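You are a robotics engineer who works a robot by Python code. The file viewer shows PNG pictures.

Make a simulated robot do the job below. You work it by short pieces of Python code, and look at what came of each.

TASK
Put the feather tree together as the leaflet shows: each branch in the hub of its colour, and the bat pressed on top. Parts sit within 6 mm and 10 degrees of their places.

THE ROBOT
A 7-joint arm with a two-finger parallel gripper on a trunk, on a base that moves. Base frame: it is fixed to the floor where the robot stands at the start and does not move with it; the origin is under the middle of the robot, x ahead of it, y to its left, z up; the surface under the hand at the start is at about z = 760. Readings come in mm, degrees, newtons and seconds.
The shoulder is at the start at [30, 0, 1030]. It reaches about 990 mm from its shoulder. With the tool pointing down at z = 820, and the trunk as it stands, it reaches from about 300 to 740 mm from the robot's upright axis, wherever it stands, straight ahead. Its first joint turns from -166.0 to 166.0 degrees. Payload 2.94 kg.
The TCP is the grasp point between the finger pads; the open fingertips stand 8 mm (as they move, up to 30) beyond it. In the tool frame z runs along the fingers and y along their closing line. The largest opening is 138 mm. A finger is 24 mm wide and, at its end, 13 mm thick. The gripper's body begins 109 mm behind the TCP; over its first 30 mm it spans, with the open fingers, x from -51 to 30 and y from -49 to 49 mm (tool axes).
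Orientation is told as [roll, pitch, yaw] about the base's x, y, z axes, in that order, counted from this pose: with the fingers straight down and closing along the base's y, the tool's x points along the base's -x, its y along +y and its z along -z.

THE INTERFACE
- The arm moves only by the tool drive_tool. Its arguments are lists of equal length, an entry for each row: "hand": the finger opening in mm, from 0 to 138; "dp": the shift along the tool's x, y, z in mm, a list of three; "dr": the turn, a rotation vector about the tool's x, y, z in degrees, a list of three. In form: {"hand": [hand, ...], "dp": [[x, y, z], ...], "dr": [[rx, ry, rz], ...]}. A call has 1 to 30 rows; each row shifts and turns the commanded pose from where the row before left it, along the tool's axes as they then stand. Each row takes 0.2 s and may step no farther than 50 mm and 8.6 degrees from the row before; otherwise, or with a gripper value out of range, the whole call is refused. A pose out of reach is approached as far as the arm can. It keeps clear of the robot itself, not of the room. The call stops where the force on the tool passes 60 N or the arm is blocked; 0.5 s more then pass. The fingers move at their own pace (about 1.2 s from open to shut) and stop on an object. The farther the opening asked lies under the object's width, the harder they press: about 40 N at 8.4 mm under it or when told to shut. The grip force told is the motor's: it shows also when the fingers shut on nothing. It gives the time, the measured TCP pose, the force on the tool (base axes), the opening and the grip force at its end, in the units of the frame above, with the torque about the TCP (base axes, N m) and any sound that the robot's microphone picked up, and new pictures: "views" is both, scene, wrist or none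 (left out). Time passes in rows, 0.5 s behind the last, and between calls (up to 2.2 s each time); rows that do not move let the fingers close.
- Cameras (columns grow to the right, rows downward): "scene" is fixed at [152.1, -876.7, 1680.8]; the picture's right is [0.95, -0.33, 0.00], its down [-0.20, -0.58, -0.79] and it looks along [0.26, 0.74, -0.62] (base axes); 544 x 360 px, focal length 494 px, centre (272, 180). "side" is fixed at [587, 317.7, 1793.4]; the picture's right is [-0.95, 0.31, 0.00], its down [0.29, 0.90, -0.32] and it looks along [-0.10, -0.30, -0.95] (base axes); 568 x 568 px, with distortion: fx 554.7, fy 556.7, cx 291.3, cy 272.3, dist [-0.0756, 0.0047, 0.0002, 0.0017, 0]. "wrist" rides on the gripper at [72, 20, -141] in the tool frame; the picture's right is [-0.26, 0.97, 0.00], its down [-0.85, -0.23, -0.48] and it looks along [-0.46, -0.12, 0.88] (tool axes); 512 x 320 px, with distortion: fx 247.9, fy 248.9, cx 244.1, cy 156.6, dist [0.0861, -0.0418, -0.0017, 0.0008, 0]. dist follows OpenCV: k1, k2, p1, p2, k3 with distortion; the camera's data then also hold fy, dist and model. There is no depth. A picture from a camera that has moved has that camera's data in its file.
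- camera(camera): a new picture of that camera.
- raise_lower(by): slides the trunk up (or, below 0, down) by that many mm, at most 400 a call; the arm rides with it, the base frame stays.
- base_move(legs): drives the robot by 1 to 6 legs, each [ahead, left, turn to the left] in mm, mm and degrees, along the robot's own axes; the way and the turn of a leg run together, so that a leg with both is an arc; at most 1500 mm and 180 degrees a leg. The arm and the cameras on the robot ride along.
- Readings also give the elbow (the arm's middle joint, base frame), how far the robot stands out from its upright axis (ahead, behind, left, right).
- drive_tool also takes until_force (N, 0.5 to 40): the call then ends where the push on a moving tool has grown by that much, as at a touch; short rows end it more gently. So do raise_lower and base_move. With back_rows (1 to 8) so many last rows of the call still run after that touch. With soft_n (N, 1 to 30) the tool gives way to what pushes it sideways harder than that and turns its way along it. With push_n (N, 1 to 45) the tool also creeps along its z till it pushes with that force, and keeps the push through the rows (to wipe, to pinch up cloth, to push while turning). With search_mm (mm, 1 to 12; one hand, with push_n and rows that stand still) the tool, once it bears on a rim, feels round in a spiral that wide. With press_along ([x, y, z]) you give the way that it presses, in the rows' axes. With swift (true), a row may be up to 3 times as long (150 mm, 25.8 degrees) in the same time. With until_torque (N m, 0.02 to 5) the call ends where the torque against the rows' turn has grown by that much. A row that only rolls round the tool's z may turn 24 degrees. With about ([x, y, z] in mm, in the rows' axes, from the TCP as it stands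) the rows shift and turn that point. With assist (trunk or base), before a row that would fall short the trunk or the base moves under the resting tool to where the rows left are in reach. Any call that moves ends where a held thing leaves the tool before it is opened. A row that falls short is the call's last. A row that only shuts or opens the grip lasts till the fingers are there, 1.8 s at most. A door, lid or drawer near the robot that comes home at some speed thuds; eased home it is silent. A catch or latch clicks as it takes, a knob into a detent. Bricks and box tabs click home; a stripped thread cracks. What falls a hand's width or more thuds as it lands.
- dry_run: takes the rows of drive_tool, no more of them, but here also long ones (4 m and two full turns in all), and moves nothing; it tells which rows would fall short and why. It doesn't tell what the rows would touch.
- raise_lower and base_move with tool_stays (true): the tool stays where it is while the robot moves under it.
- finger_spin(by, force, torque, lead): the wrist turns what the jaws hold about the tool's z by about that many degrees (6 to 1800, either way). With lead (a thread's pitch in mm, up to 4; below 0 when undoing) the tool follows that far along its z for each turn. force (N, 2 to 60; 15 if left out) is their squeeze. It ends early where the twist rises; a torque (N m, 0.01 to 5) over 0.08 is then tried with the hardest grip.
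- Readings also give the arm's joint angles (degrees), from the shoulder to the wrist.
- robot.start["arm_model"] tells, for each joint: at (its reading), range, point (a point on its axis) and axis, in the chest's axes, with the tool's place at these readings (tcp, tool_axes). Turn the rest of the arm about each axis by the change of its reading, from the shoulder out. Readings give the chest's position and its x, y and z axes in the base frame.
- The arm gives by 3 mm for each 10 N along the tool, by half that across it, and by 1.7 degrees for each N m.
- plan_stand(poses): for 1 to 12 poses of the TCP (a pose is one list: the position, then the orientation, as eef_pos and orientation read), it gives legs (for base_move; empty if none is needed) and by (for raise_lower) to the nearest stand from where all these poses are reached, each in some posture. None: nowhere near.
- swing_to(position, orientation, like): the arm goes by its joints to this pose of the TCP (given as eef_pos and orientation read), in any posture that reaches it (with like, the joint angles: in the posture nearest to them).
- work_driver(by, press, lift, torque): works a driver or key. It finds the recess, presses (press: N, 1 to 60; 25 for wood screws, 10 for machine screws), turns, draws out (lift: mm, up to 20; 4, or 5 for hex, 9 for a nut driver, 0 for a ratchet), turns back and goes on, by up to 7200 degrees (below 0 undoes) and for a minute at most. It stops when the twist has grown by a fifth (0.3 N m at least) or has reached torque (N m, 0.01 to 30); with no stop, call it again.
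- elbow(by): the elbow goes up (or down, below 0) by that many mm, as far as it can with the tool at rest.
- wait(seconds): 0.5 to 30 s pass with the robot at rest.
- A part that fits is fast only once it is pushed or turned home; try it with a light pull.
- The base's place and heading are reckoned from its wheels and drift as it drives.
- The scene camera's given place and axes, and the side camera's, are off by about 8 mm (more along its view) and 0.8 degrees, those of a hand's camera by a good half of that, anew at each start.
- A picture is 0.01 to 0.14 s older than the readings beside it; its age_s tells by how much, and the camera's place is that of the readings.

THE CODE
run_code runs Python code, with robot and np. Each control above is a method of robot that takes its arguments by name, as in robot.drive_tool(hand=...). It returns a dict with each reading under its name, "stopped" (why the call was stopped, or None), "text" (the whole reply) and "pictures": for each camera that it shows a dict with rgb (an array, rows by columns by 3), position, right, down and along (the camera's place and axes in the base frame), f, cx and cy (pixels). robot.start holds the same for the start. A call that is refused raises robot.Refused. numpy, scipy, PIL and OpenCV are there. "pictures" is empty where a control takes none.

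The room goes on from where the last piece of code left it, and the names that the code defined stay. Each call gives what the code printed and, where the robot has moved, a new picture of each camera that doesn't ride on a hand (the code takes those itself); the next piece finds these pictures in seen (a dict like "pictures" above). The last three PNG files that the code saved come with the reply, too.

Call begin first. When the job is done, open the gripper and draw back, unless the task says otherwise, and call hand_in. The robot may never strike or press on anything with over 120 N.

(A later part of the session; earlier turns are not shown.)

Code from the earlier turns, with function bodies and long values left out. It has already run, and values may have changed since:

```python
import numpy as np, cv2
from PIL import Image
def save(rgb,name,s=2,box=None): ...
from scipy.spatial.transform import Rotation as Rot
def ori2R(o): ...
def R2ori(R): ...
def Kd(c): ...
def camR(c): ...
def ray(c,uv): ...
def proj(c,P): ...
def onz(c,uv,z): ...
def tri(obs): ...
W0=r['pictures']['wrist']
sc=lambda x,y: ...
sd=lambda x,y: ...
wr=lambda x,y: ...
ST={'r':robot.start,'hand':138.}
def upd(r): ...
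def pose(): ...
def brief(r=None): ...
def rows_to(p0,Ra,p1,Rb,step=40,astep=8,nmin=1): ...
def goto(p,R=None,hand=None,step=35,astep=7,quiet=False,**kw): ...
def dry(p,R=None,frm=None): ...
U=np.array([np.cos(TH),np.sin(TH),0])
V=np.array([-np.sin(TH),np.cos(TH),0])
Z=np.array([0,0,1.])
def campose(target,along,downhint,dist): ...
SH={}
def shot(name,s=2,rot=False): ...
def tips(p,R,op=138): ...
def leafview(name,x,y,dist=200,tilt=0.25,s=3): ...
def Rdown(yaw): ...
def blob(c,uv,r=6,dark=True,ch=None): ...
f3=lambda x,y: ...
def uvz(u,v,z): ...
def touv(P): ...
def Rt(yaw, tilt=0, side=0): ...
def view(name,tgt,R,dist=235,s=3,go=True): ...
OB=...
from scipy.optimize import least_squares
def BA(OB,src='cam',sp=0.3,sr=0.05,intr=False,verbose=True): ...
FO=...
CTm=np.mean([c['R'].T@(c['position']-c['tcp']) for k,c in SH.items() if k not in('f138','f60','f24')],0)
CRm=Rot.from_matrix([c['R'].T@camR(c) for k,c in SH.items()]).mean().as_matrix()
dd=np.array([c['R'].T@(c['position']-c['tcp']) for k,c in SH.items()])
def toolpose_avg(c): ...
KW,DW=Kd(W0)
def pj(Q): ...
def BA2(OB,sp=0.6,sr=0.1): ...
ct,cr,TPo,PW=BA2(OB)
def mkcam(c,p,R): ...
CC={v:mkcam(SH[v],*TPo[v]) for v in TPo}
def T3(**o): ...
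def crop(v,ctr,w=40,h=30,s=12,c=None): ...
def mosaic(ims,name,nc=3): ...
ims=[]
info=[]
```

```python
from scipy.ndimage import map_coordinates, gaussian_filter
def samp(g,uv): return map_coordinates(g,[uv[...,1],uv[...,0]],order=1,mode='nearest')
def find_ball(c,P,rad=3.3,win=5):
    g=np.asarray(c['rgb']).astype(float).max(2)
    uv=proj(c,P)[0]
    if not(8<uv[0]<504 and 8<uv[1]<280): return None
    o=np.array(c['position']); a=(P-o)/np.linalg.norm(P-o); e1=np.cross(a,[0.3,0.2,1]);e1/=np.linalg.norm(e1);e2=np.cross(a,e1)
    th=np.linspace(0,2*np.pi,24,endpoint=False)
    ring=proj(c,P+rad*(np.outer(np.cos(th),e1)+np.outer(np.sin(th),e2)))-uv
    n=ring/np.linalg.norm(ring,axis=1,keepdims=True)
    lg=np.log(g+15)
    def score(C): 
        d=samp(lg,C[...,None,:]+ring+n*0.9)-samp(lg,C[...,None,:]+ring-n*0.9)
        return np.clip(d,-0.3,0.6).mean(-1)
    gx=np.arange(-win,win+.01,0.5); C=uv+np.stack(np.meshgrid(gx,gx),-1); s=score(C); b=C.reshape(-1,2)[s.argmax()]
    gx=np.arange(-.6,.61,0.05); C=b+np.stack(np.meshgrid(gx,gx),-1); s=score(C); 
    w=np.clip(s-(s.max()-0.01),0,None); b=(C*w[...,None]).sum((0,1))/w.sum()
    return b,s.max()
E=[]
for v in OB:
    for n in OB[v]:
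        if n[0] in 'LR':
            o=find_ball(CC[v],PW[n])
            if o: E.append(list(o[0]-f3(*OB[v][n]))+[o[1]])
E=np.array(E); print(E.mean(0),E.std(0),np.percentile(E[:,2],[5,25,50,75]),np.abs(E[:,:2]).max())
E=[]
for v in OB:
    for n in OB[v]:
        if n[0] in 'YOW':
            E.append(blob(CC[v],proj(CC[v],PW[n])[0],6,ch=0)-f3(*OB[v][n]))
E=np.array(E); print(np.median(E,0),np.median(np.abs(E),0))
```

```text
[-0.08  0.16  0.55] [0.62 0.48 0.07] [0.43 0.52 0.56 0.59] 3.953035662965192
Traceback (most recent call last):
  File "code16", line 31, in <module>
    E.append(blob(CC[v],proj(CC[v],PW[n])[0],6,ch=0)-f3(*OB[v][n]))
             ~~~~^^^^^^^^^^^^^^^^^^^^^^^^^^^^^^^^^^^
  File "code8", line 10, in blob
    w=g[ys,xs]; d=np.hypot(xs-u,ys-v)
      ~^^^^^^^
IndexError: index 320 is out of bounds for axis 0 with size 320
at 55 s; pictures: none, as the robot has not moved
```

```python
def find_hole(c,P,rad=3.3,win=5):
    g=np.asarray(c['rgb']).astype(float)[:,:,0]
    uv=proj(c,P)[0]
    if not(12<uv[0]<500 and 12<uv[1]<280): return None
    th=np.linspace(0,2*np.pi,24,endpoint=False)
    ring=proj(c,P+rad*np.stack([np.cos(th),np.sin(th),0*th],1))-uv
    lg=np.log(g+15)
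    gx=np.arange(-win,win+.01,0.5); C=uv+np.stack(np.meshgrid(gx,gx),-1)
    s=np.clip(samp(lg,C[...,None,:]+ring*1.6)-samp(lg,C[...,None,:]+ring*0.5),-0.3,0.6).mean(-1)
    b=C.reshape(-1,2)[s.argmax()]
    rr=int(np.ceil(np.linalg.norm(ring,axis=1).max()*1.45+1))
    try: return blob(c,b,rr,ch=0),s.max()
    except Exception: return None
ACT={n for n in PW if n[0] in 'LRYOW'}
def locate(c,names=None,sp=0.6,sr=0.08,verbose=True,win=4):
    p,R=toolpose_avg(c); c0=mkcam(c,p,R); obs=[]
    for n in (names or ACT):
        if (PW[n]-c0['position'])@c0['along']<60: continue
        o=(find_ball if n[0] in 'LR' else find_hole)(c0,PW[n],win=win)
        if o and o[1]>0.47: obs.append((n,o[0]))
    if not obs:
        if verbose: print('no marks')
        return c0
    P=np.array([PW[n] for n,_ in obs]); uv=np.array([u for _,u in obs])
    def f(x): return p+x[:3],Rot.from_rotvec(np.radians(x[3:])).as_matrix()@R
    def err(x):
        pp,RR=f(x); return pj((P-(pp+RR@ct))@(RR@cr))-uv
    x=np.zeros(6);w=np.ones(len(P))
    for it in range(6):
        s=least_squares(lambda x:np.concatenate([(err(x)*w[:,None]).ravel()/0.3,x[:3]/sp,x[3:]/sr]),x); x=s.x
        e=np.linalg.norm(err(x),axis=1); w=1/np.sqrt(1+(e/0.5)**2)
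    if verbose: print('located with',len(P),'marks; shift',x,'res',{n:round(float(a),1) for (n,_),a in zip(obs,e)})
    return mkcam(c,*f(x))
for v in ['a1','b1','p0','h1','f6']:
    d=locate(SH[v]); print(v,d['tp']-TPo[v][0])
# touch test
def rel(dw,n=1,hand=None,drw=None,quiet=False,**kw):
    # shift in base axes from the commanded pose
    if hand is not None: ST['hand']=float(hand)
    R=pose()[1]; dp=(R.T@np.array(dw,float)/n).tolist(); dr=[0,0,0] if drw is None else (R.T@np.array(drw,float)/n).tolist()
    r=upd(robot.drive_tool(hand=[ST['hand']]*n,dp=[dp]*n,dr=[dr]*n,**kw))
    if not quiet: brief(r)
    return r
goto(uvz(470,-245,800),Rt(-66.4))
r=rel([0,0,-18],18,until_force=2); print(r['text'])
c=locate(shot('t1')); print(touv(c['tp']),R2ori(c['tR']))
```

```text
located with 8 marks; shift [ 1.03  0.7   0.66  0.04 -0.03 -0.02] res {'LW_m': 0.3, 'LO_f': 0.4, 'LY2_f': 0.1, 'LY1_n': 0.8, 'LY2_n': 0.5, 'LO_m': 0.4, 'LY1_f': 0.2, 'LO_n': 0.3}
a1 [ 0.66 -0.73  0.56]
located with 11 marks; shift [-0.99  0.67 -0.04  0.04  0.03 -0.04] res {'RW1_m': 0.3, 'RY_f': 0.3, 'WA': 0.3, 'RW2_m': 0.2, 'RO1_n': 0.2, 'RO2_f': 0.4, 'RY_n': 0.2, 'RO2_m': 0.4, 'RO1_m': 0.1, 'RO2_n': 0.2, 'RO1_f': 0.3}
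b1 [-0.05  0.42 -0.23]
located with 10 marks; shift [ 0.35 -0.82 -0.16  0.02 -0.03  0.05] res {'LW_m': 0.3, 'RY_f': 0.1, 'LY2_f': 0.1, 'RW2_m': 0.2, 'YB': 0.2, 'LY2_n': 0.7, 'YA': 0.3, 'YC': 0.4, 'RO2_n': 0.8, 'LY1_f': 0.4}
p0 [0.12 0.13 0.06]
located with 8 marks; shift [-0.55 -0.42  0.1   0.01  0.01 -0.05] res {'WB': 0.3, 'WA': 0.1, 'OB': 0.1, 'RO2_f': 0.2, 'RO2_m': 0.1, 'WC': 0.1, 'OC': 0.2, 'RO2_n': 0.2}
h1 [-0.45  0.01  0.28]
located with 10 marks; shift [ 0.3   0.89 -0.5   0.08 -0.    0.01] res {'RW1_m': 0.4, 'RY_f': 0.3, 'RO1_n': 0.1, 'OB': 0.1, 'RO2_f': 0.3, 'RY_n': 0.1, 'RO2_m': 0.5, 'RO1_m': 0.1, 'OC': 0.3, 'RO1_f': 0.1}
f6 [-0.16  0.42  0.14]
t 57.1 pos [530.8, -35.2, 799.9] ori [-0.2, -0.2, -66.6] F [-0.1, 0.8, 0.3] T [-0.01, 0.01, -0.04] open 6.9 0.1 q [-6.8, 36.2, -14.2, 101.3, 11.8, 44.0, 53.3] stop None 
t 60.5 pos [530.1, -35.6, 787.5] ori [0.0, -0.2, -66.5] F [0.0, 0.0, 0.3] T [0.03, -0.03, 0.01] open 6.9 0.1 q [-6.6, 37.4, -13.8, 101.6, 12.1, 42.4, 52.9] stop stopped in row 15: the force on the tool changed by as much as was asked; the commanded pose now lies on the row's line, as far along as the tool got 
time: 60.5
eef_pos: [530.1, -35.6, 787.5]
orientation: [0.0, -0.2, -66.5]
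contact_force: [0.0, 0.0, 0.3]
wrist_torque: [0.03, -0.03, 0.01]
opening: 6.9
gripper_force: 0.1
joint angles: [-6.6, 37.4, -13.8, 101.6, 12.1, 42.4, 52.9]
elbow: [275.3, 21.0, 1292.7]
joints allow a turn about the tool's z of: [150.0, -280.0]
trunk travel left (down, up): [-250.0, 204.0]
robot x, y, heading: [-3.7, -2.1, 0.4]
stands out: [585.0, 283.0, 283.0, 283.0]
chest position: [0.1, -0.2, 1030.6]
chest axes: [[1.0, 0.0, 0.0], [0.0, 1.0, 0.0], [0.0, 0.0, 1.0]]
stopped in row 15: the force on the tool changed by as much as was asked; the commanded pose now lies on the row's line, as far along as the tool got
no marks
[ 471.58 -245.57  787.66] [ -0.01  -0.2  -66.42]
at 60 s; pictures: scene, side, t1.png
```

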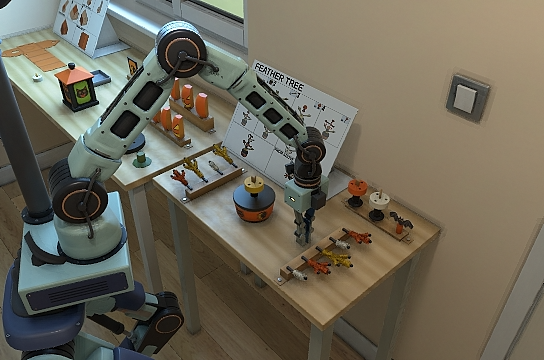

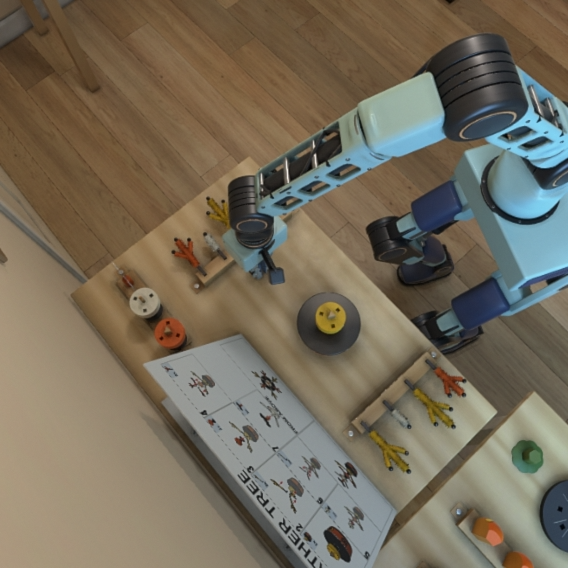

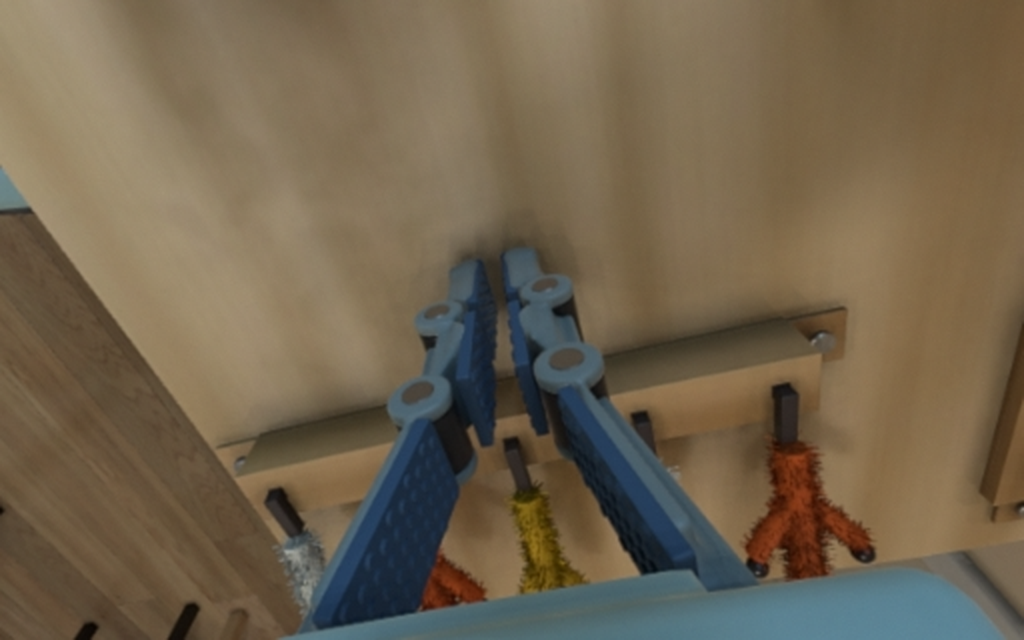

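```python
print('LO sleeve',T3(a1=(957,403),a2=(771,303),a3=(668,369)))
print('LO rear top',T3(a1=(946,343),a2=(700,282),a3=(604,386)))
print('RY sleeve',T3(b1=(741,477),b2=(768,461),b3=(765,450),h3=(181,165)))
print('RY rear top',T3(b1=(726,421),b2=(809,422),b3=(820,455),h3=(194,95)))
print('RW sleeve',T3(b1=(497,533),b2=(537,300),b3=(845,175)))
BR={'RY':(460.3,-301.7,-66.4),'RW1':(360.6,-301.5,-66.4),'RO1':(410.5,-301.6,-66.4),'RW2':(510.3,-301.9,-66.4),'RO2':(560.3,-302,-66.4),
    'LO':(361.7,99.2,113.6),'LY1':(416.7,99.1,113.6),'LW':(471.5,99,113.6),'LY2':(526.4,98.9,113.6)}
def dvec(a): return np.array([np.cos(np.radians(a)),np.sin(np.radians(a)),0])
def brframe(k):
    u,v,a=BR[k]; return uvz(u,v,784),a
def overlay(c,ctr,polys,w=64,h=56,s=10,gamma=0.7):
    im,(x0,y0,s)=crop(None,ctr,w,h,s,c=c)
    im=np.ascontiguousarray(np.clip(255*(im/255.)**gamma,0,255).astype(np.uint8))
    for P,col in polys:
        uv=(proj(c,P)-[x0,y0]+0.5)*s-0.5
        cv2.polylines(im,[np.round(uv*16).astype(np.int32)],True,col,1,cv2.LINE_AA,4)
    return im
def square(C,a,w=3.3):
    d=dvec(a);e=dvec(a+90); return np.array([C+d*w*i+e*w*j for i,j in[(-1,-1),(-1,1),(1,1),(1,-1)]])
def shank(Hh,a):
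    d=dvec(a);e=dvec(a+90); s=d*np.cos(0.23)+Z*np.sin(0.23); b=Hh+Z*5.2
    return np.array([b-s*2.5-e*2.8,b-s*2.5+e*2.8,b+s*22+e*2.8,b+s*22-e*2.8])
rel([0,0,70],3,hand=16,quiet=True)
Hh,a=brframe('RY')
goto(Hh+dvec(a)*8+Z*(28+22),Rt(a))
c=locate(shot('k1')); print(touv(c['tp']),R2ori(c['tR']))
Image.fromarray(overlay(c,Hh+dvec(a)*8,[(square(Hh,a),(0,255,0)),(shank(Hh,a),(255,0,0))])).save('m.png')
```

```text
LO sleeve (array([360.99, 119.4 , 790.42]), [[0.3, -0.4], [-0.2, 0.3], [0.4, -0.0]])
LO rear top (array([361.75,  97.14, 789.82]), [[0.1, -0.3], [0.1, -0.0], [0.2, 0.1]])
RY sleeve (array([ 460.9 , -322.42,  790.71]), [[-0.1, -1.0], [0.3, 0.7], [-1.0, -0.1], [-1.1, -0.9]])
RY rear top (array([ 461.05, -300.1 ,  788.88]), [[-0.2, -0.1], [0.7, 0.0], [-0.5, -0.2], [-0.4, 0.1]])
RW sleeve (array([ 361.21, -320.87,  792.27]), [[-0.6, -0.4], [-0.4, -0.0], [-0.8, 0.8]])
t 62.4 pos [545.5, -98.3, 834.4] ori [-0.2, -0.1, -66.5] F [0.0, 0.9, -0.2] T [-0.03, -0.05, -0.02] open 15.7 0.0 q [-0.4, 36.1, -15.3, 94.7, 11.5, 50.8, 46.9] stop None 
located with 6 marks; shift [-0.46  1.06 -0.01  0.01  0.01  0.01] res {'RW1_m': 0.2, 'RW2_m': 0.3, 'RO2_f': 0.2, 'RY_n': 0.5, 'RO2_m': 0.4, 'RO2_n': 0.3}
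[ 460.78 -308.28  833.46] [ -0.14  -0.06 -66.44]
at 62 s; pictures: scene, side, k1.png, m.png
```

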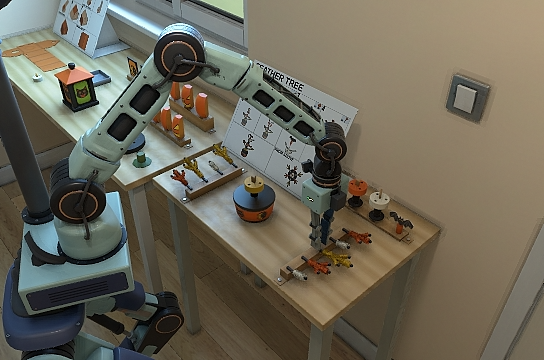

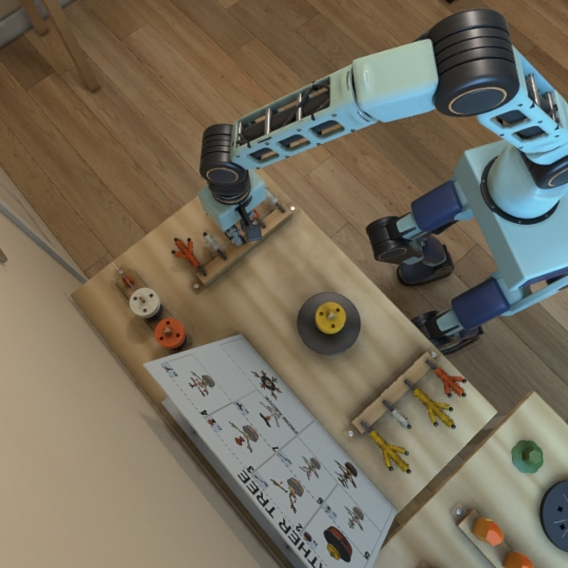

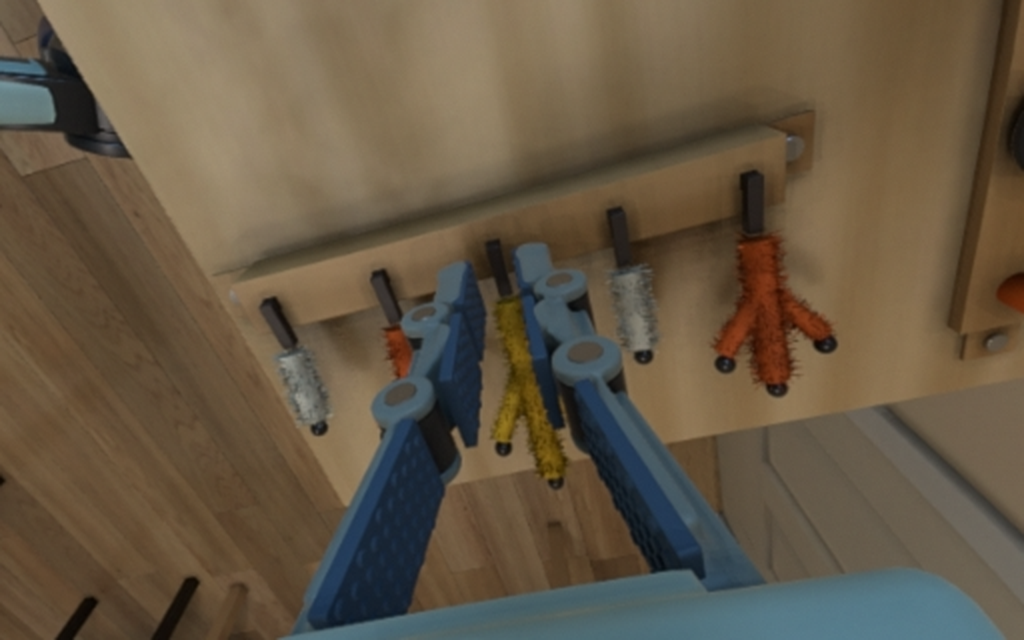

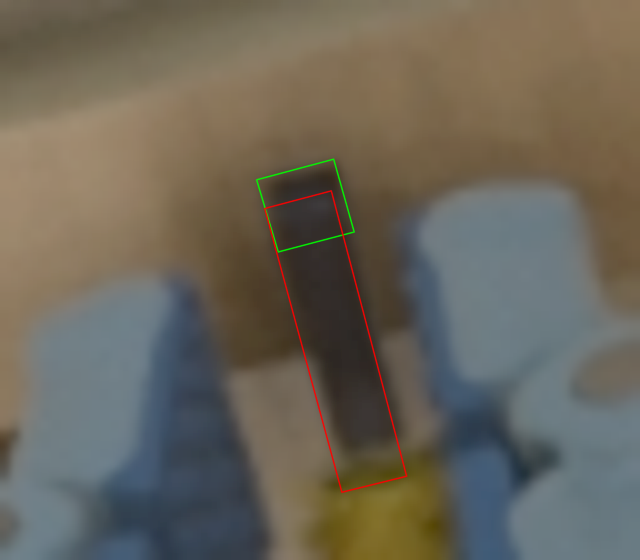

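```python
tgt=uvz(460.5,-308.7,813.2)
d=tgt-c['tp']
rel([d[0],d[1],0],1,quiet=True)
r=rel([0,0,d[2]],6,until_force=3)
c=locate(shot('k2')); print(touv(c['tp']),R2ori(c['tR']))
Image.fromarray(overlay(c,Hh+dvec(a)*8,[(square(Hh,a),(0,255,0)),(shank(Hh,a),(255,0,0))])).save('m.png')
```

```text
t 64.8 pos [546.0, -100.5, 815.9] ori [0.0, -0.2, -66.4] F [0.3, 0.5, -0.2] T [-0.02, -0.01, -0.01] open 15.7 0.0 q [-0.1, 37.7, -15.0, 95.6, 12.0, 48.2, 46.6] stop stopped in row 6: the force on the tool changed by as much as was asked; the commanded pose now lies on the row's line, as far along as the tool got 
located with 5 marks; shift [-1.1   1.6  -0.7   0.02  0.01 -0.  ] res {'RW1_m': 0.5, 'RW2_m': 0.3, 'RY_n': 0.6, 'RO2_m': 0.6, 'RO2_n': 0.2}
[ 459.74 -309.09  814.29] [ -0.01  -0.2  -66.4 ]
at 65 s; pictures: scene, side, k2.png, m.png
```

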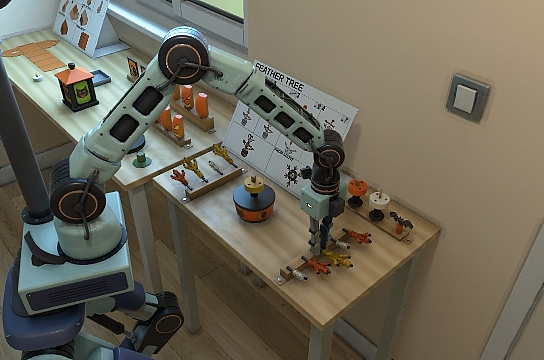

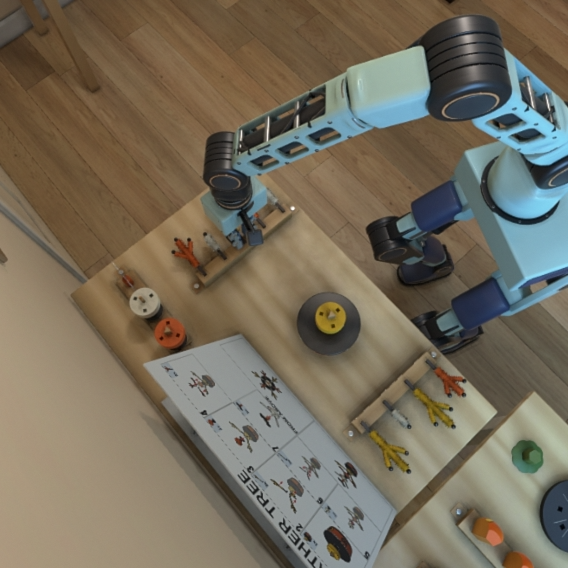

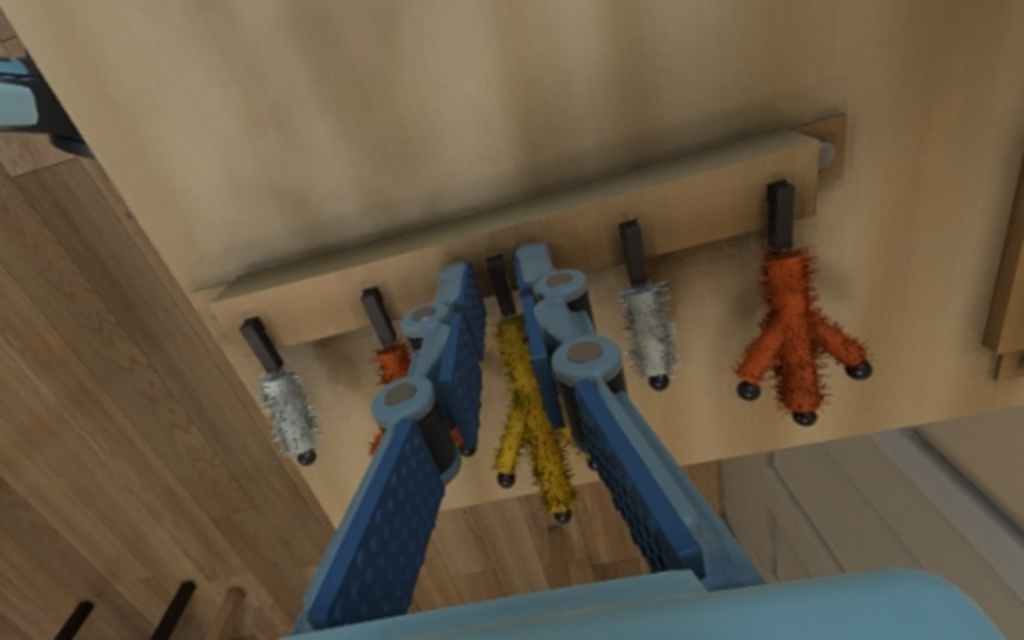

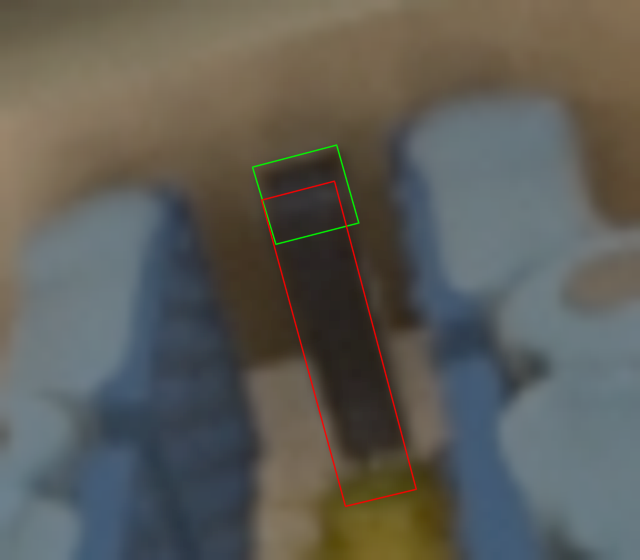

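```python
rel(U*0.6+Z*0.3,1,quiet=True)
rel([0,0,0],3,hand=0)
upd(robot.wait(seconds=0.5)); brief()
c=locate(shot('k3'),names=[n for n in ACT if not n.startswith('RY')]); print(touv(c['tp']),R2ori(c['tR']))
G={'c':c}
Image.fromarray(overlay(c,Hh+dvec(a)*8,[(square(Hh,a),(0,255,0)),(shank(Hh,a),(255,0,0))])).save('m.png')
```

```text
t 66.5 pos [544.4, -98.3, 813.4] ori [-0.2, -0.1, -66.4] F [-2.7, 2.3, 0.2] T [0.02, 0.03, 0.0] open 2.7 36.6 q [-0.3, 37.8, -15.0, 95.6, 12.0, 48.3, 46.6] stop None 
t 67.0 pos [545.1, -96.6, 812.9] ori [0.0, 0.0, -66.3] F [0.7, 1.5, 0.2] T [0.11, -0.01, 0.02] open 2.7 36.3 q [-0.2, 37.8, -14.9, 95.6, 12.1, 48.2, 46.5] stop None 
located with 6 marks; shift [-0.54  0.49  0.11  0.    0.01  0.02] res {'RW1_m': 0.5, 'RW2_m': 0.3, 'RO1_n': 1.0, 'RO2_f': 0.3, 'RO2_m': 0.4, 'RO2_n': 0.5}
[ 460.75 -307.36  813.3 ] [  0.05  -0.06 -66.31]
at 67 s; pictures: scene, side, k3.png, m.png
```

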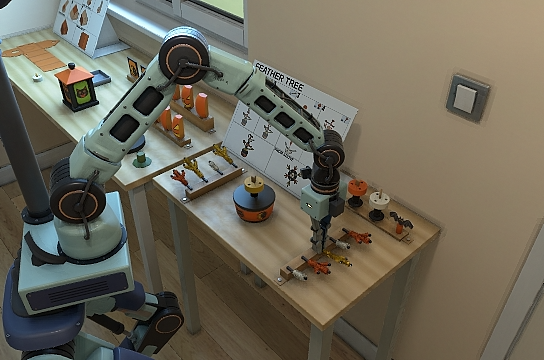

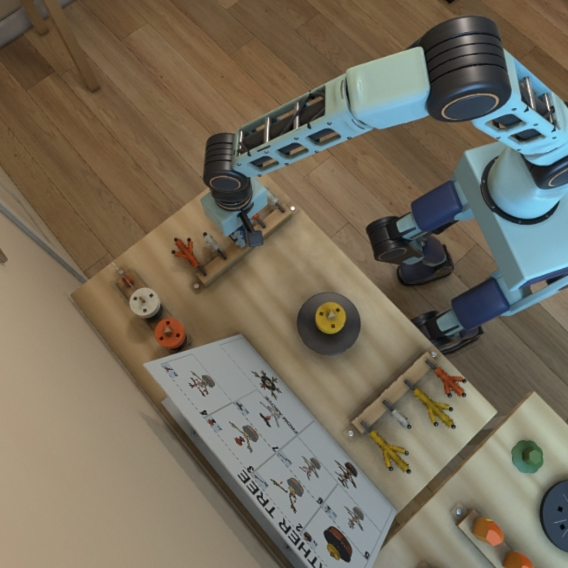

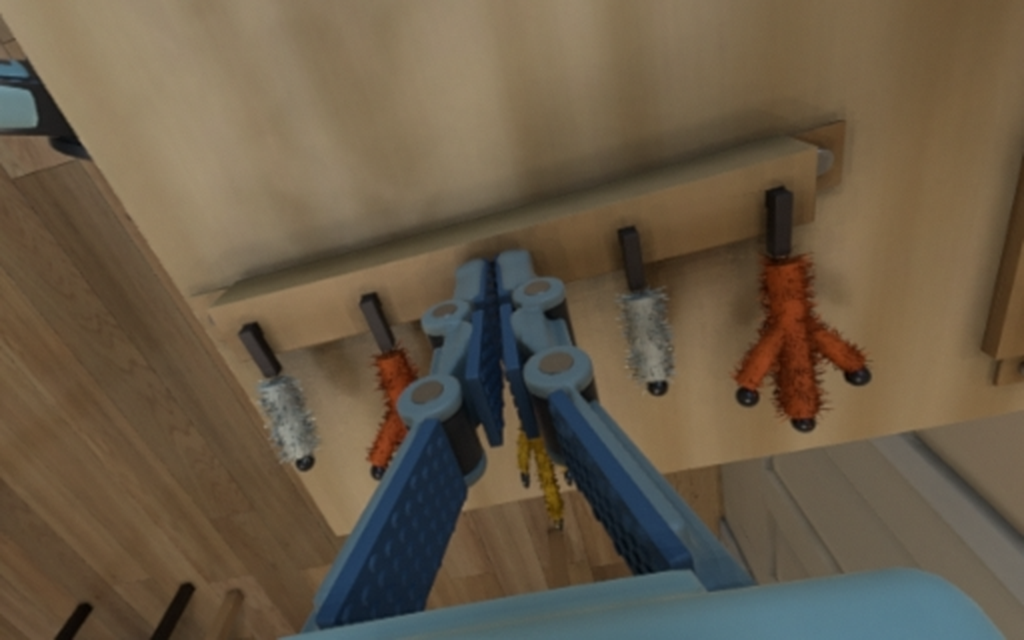

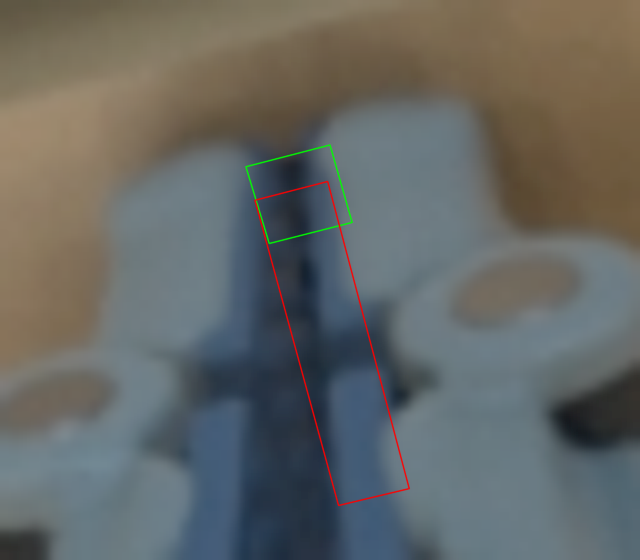

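```python
rel([0,0,1],1,quiet=True)
rel([0,0,0],3,hand=14)
upd(robot.wait(seconds=0.5)); brief()
c=locate(shot('k4')); print(touv(c['tp']),R2ori(c['tR']))
a_=SH['k2']['rgb'][100:290,190:350];b_=SH['k3']['rgb'][100:290,190:350];c_=SH['k4']['rgb'][100:290,190:350]
save(np.hstack([a_,b_,c_]),'m.png',3)
```

```text
t 68.5 pos [544.0, -97.8, 815.1] ori [0.1, -0.2, -66.4] F [0.9, 0.1, 0.7] T [-0.02, 0.02, -0.05] open 13.8 0.1 q [-0.1, 37.6, -15.0, 95.6, 12.0, 48.3, 46.5] stop None 
t 69.0 pos [544.0, -97.8, 815.0] ori [0.1, -0.2, -66.4] F [-0.3, -0.6, 0.4] T [-0.01, 0.03, -0.02] open 13.8 0.0 q [-0.1, 37.6, -14.9, 95.6, 12.0, 48.3, 46.5] stop None 
located with 6 marks; shift [-0.84  0.46 -0.28  0.    0.02  0.02] res {'RW1_m': 0.1, 'RW2_m': 0.3, 'RO2_f': 0.2, 'RY_n': 1.8, 'RO2_m': 0.3, 'RO2_n': 0.5}
[ 459.86 -308.06  815.28] [  0.08  -0.13 -66.4 ]
at 69 s; pictures: scene, side, k4.png, m.png
```

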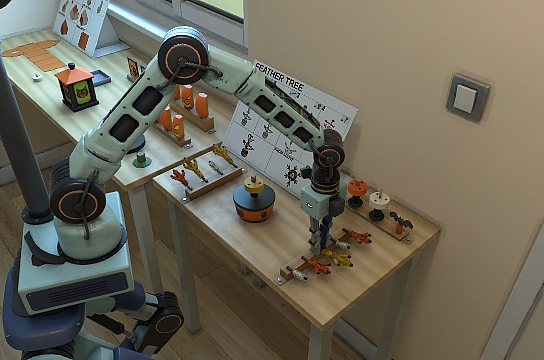

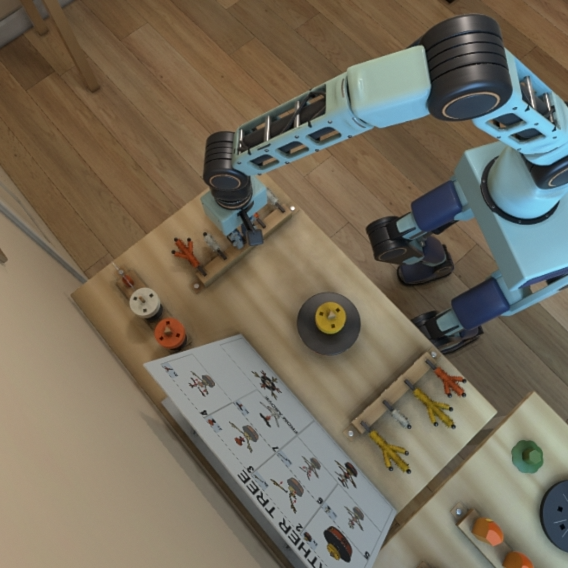

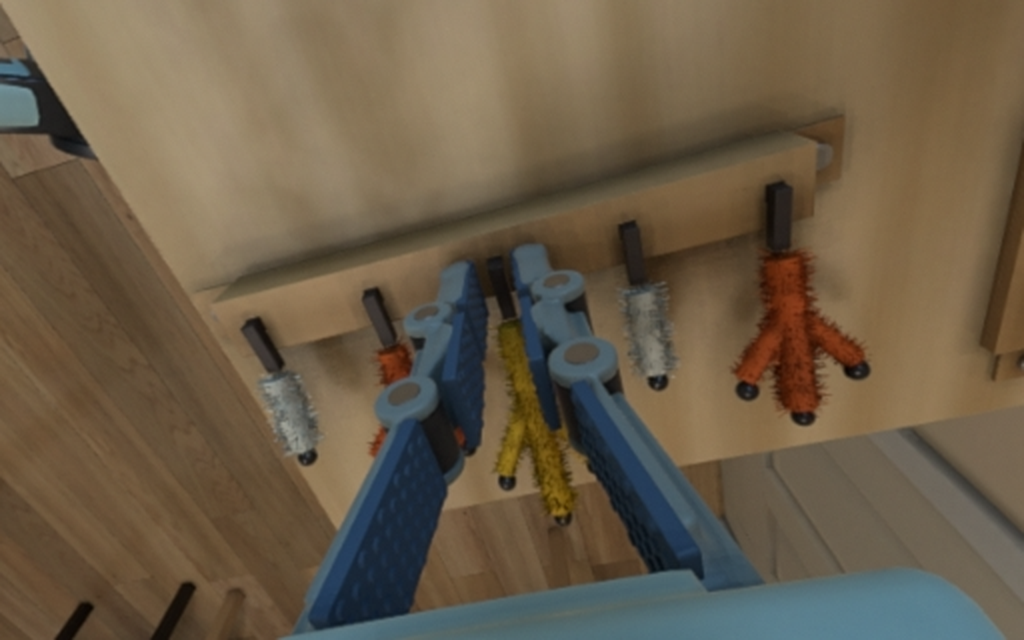

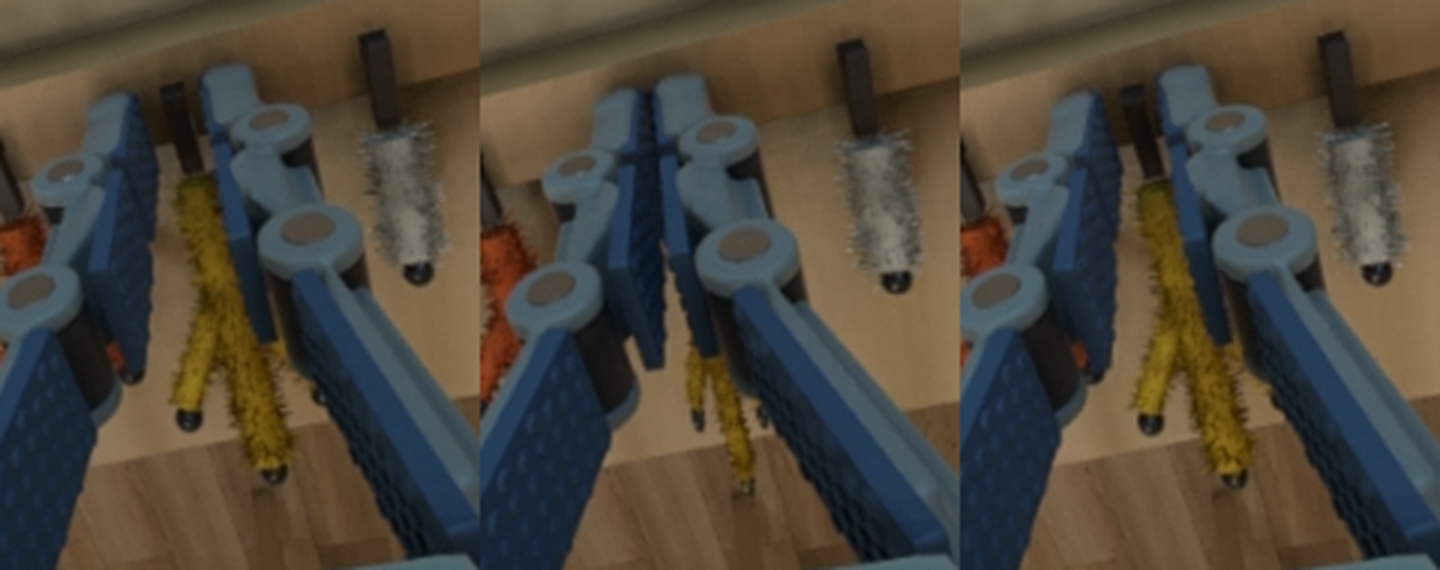

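```python
rel(U*0.3-V*0.5+Z*-1.2,1,quiet=True,hand=9)
rel([0,0,0],3,hand=0)
upd(robot.wait(seconds=0.5)); brief()
ACT-={n for n in ACT if n.startswith('RY')}
c=locate(shot('k3')); print(touv(c['tp']),R2ori(c['tR']))
G={'c':c,'hole_tool':c['tR'].T@(Hh-c['tp'])}; print(G['hole_tool'])
r=rel([0,0,10],5,until_force=12)
r=rel([0,0,20],5,until_force=12)
c=locate(shot('k5')); print(touv(c['tp']),R2ori(c['tR']))
pegtop=c['tp']+c['tR']@G['hole_tool']
Image.fromarray(overlay(c,Hh+Z*12,[(square(Hh,a),(0,255,0)),(square(pegtop,a,3),(255,0,0)),(square(pegtop-Z*16,a,3),(255,255,0))],s=14)).save('m.png')
```

```text
t 71.1 pos [544.4, -98.7, 813.9] ori [0.0, 0.1, -66.1] F [-2.7, 3.5, -0.2] T [0.08, 0.02, -0.01] open 3.1 27.8 q [-0.1, 37.7, -14.8, 95.6, 12.2, 48.3, 46.3] stop None 
t 71.6 pos [545.1, -96.2, 813.8] ori [0.1, 0.1, -66.2] F [-0.6, 3.4, -0.6] T [0.1, 0.0, 0.02] open 2.8 27.1 q [0.0, 37.7, -14.7, 95.6, 12.3, 48.2, 46.3] stop None 
located with 5 marks; shift [-0.85  0.95  0.22  0.01 -0.02 -0.01] res {'RW1_m': 0.4, 'RW2_m': 0.2, 'RO2_f': 0.2, 'RO2_m': 0.4, 'RO2_n': 0.5}
[ 460.96 -306.93  813.47] [  0.13   0.09 -66.24]
[ 5.19 -0.71 29.48]
t 72.9 pos [545.8, -98.6, 823.5] ori [0.1, 0.1, -66.2] F [-0.8, 3.0, -0.8] T [0.13, 0.03, 0.01] open 2.8 27.6 q [-0.1, 36.8, -15.0, 95.4, 12.0, 49.4, 46.4] stop None 
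t 74.3 pos [545.7, -100.7, 843.4] ori [0.2, -0.2, -66.3] F [-0.3, 0.5, -1.1] T [0.01, -0.02, 0.0] open 2.8 27.5 q [-0.5, 34.9, -15.6, 94.8, 11.2, 51.7, 46.9] stop None 
located with 6 marks; shift [-1.4   1.05 -0.46  0.02  0.03 -0.01] res {'RW1_m': 0.7, 'RW2_m': 0.3, 'RO1_n': 0.3, 'RO2_f': 0.3, 'RO2_m': 0.3, 'RO2_n': 0.3}
[ 459.77 -309.65  843.87] [  0.22  -0.15 -66.33]
at 74 s; pictures: scene, side, k3.png, k5.png, m.png
```

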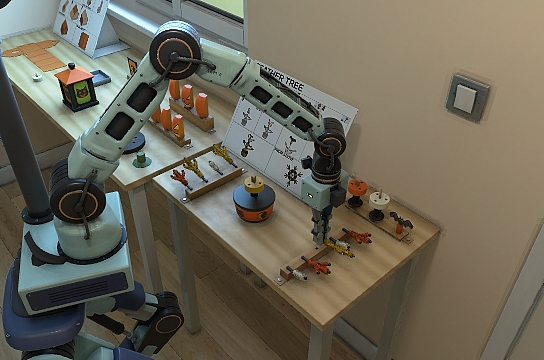

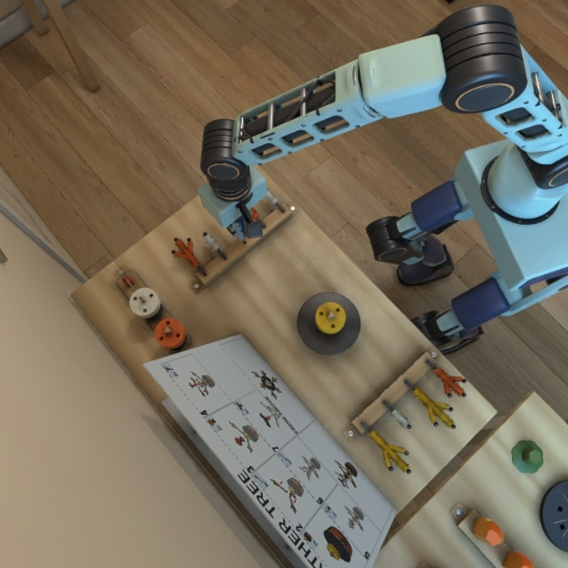

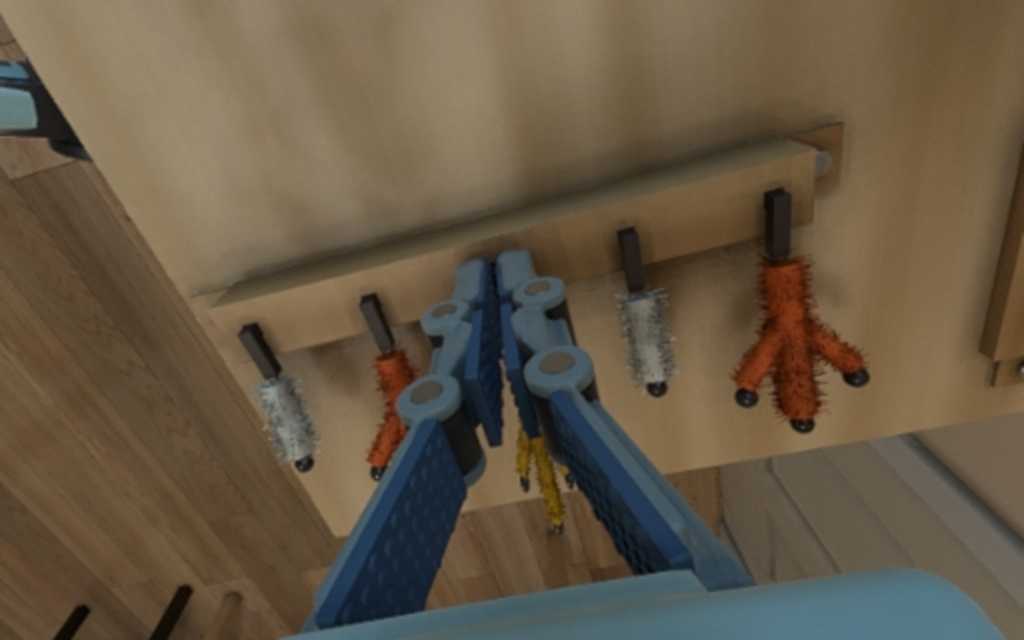

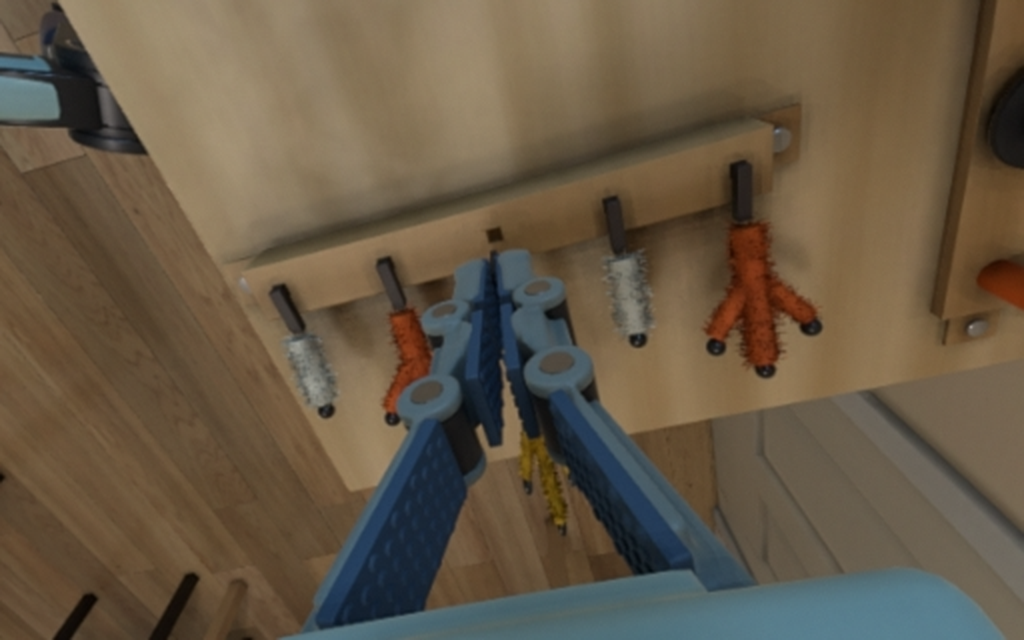

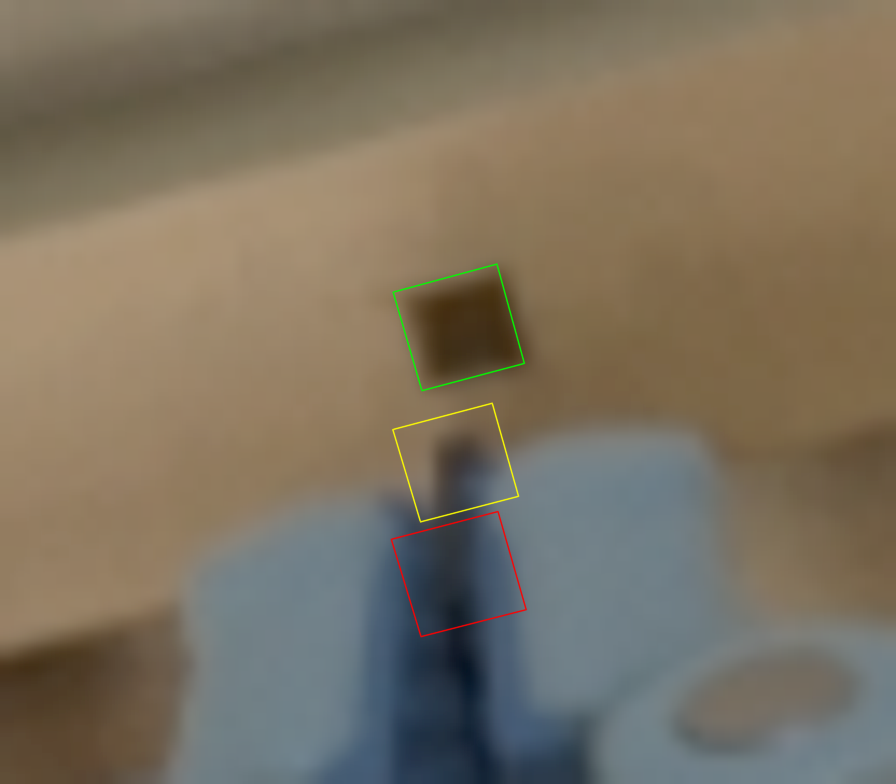

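```python
o=find_hole(c,Hh); print(o, touv(onz(c,o[0],784)))
rel(U*12+V*1,2,quiet=True)
r=rel([0,0,-22],22,until_force=1.5)
c=locate(shot('k6')); print(touv(c['tp']),R2ori(c['tR']))
pegtop=c['tp']+c['tR']@G['hole_tool']; pb=pegtop.copy(); pb[2]=784
print('len',pegtop[2]-784)
Image.fromarray(overlay(c,pb,[(square(Hh,a,2.9),(0,255,0)),(square(pb,a,2.6),(255,255,0))],s=14)).save('m.png')
```

```text
(array([247.3, 117.4]), np.float64(0.6)) [ 461.03 -302.34  784.  ]
t 79.2 pos [557.6, -95.4, 828.5] ori [0.1, -0.2, -66.3] F [0.0, 0.0, 0.4] T [-0.01, -0.01, 0.0] open 2.8 27.4 q [-0.7, 37.6, -15.1, 93.0, 11.8, 50.8, 47.5] stop stopped in row 18: the force on the tool changed by as much as was asked; the commanded pose now lies on the row's line, as far along as the tool got 
located with 6 marks; shift [-1.48  1.79 -0.75  0.02  0.02 -0.02] res {'RW1_m': 0.5, 'RW2_m': 0.1, 'RO1_n': 0.5, 'RO2_f': 0.3, 'RO2_m': 0.5, 'RO2_n': 0.2}
[ 472.05 -308.62  827.79] [  0.12  -0.18 -66.34]
len 14.298947154905363
at 79 s; pictures: scene, side, k6.png, m.png
```

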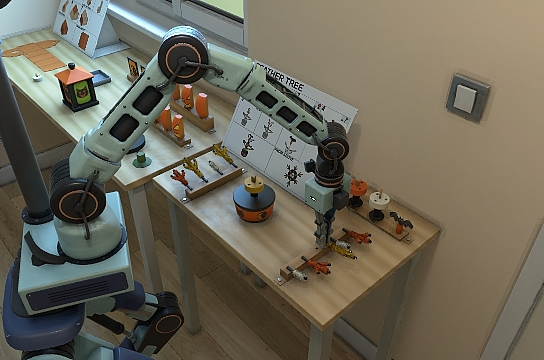

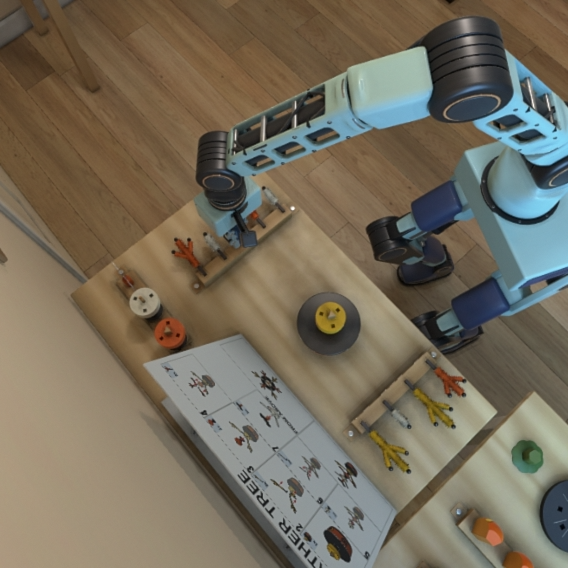

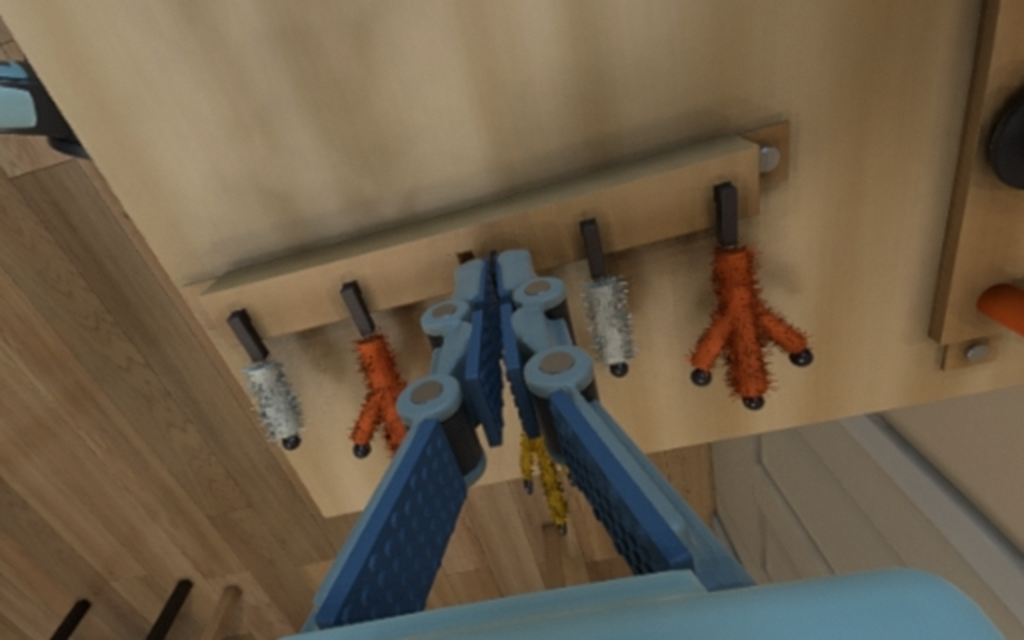

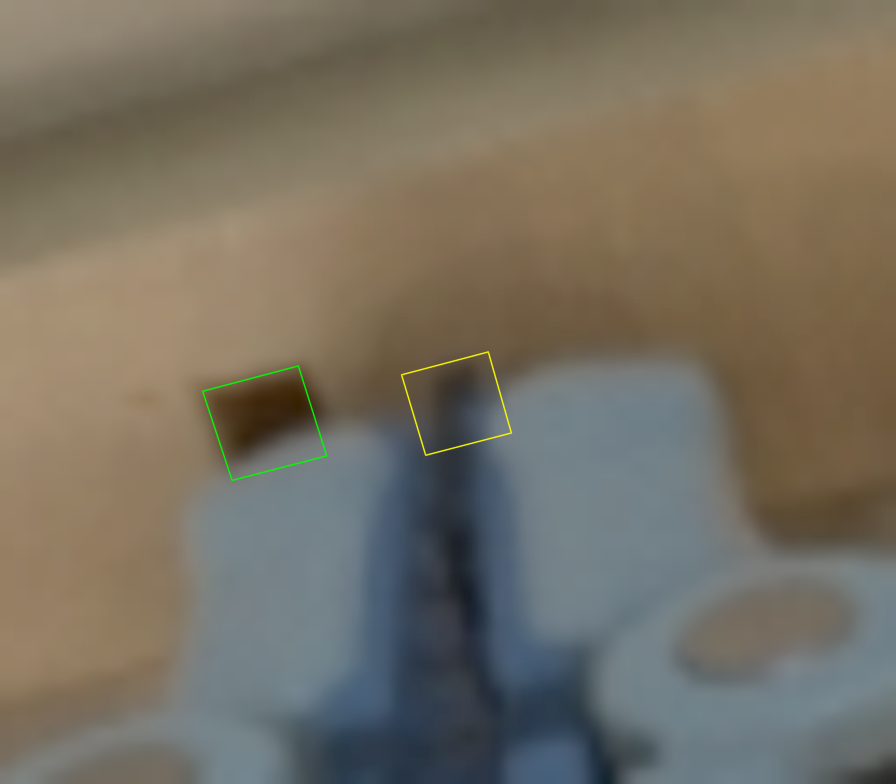

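```python
PEG=np.array([5.0,-0.1,43.8])
def hubfit(ns):
    P=np.array([PW[n] for n in ns]); C=P.mean(0); an=[np.degrees(np.arctan2(*(p-C)[[1,0]])) for p in P]
    return C,an,np.linalg.norm((P-C)[:,:2],axis=1)
print(hubfit(['YA','YB','YC']))
YCt,an,_=hubfit(['YA','YB','YC'])
HA={'YA':203.6+0.3,'YB':83.6+0.3,'YC':-36.4+0.3}
for n in HA: PW[n]=YCt+17*dvec(HA[n]); 
rel([0,0,60],3,quiet=True)
p,R=pose(); goto([p[0],p[1],955],quiet=True)
hn='YC'; Rg=Rt(HA[hn])
goto(PW[hn]-Rg@PEG+Z*45,Rg,quiet=True)
goto(PW[hn]-Rg@PEG+Z*15,Rg,step=10)
def look(name,hn,marks,peg=None):
    peg=PEG if peg is None else peg
    c=locate(shot_q(name),names=marks); pb=c['tp']+c['tR']@peg; e=PW[hn]-pb
    print('hole - peg (base)',e,'tool',c['tR'].T@e,'ori',R2ori(c['tR']))
    polys=[(square(PW[m],HA[m],2.9),(0,255,0)) for m in HA if m[0]==hn[0]]+[(square(pb,HA[hn],2.6),(255,0,0))]
    Image.fromarray(overlay(c,PW[hn]-dvec(HA[hn])*10,polys,w=90,h=80,s=9)).save('m.png')
    return c,e
def shot_q(name):
    c=robot.camera(camera='wrist')['pictures']['wrist']; c['tcp'],c['R']=pose(); SH[name]=c; return c
c,e=look('i1',hn,['YA','YB','YC'])
save(c['rgb'],'w.png',2)
```

```text
(array([444.12, 117.08, 863.66]), [np.float64(-155.77284093032108), np.float64(84.60435741060452), np.float64(-35.712605794970855)], array([17.01, 17.05, 17.13]))
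t 84.4 pos [463.1, 100.7, 920.9] ori [0.1, 0.3, -35.8] F [0.5, 0.1, -0.2] T [0.02, 0.05, 0.03] open 2.8 27.7 q [-18.5, 17.2, -6.4, 107.5, 2.5, 55.7, 46.8] stop None 
located with 3 marks; shift [-0.69  0.53 -0.12  0.01  0.01 -0.01] res {'YA': 0.4, 'YB': 0.1, 'YC': 0.2}
hole - peg (base) [ -1.03   3.14 -13.47] tool [ 2.6   1.93 13.48] ori [  0.06   0.32 -35.83]
at 84 s; pictures: scene, side, m.png, w.png
```

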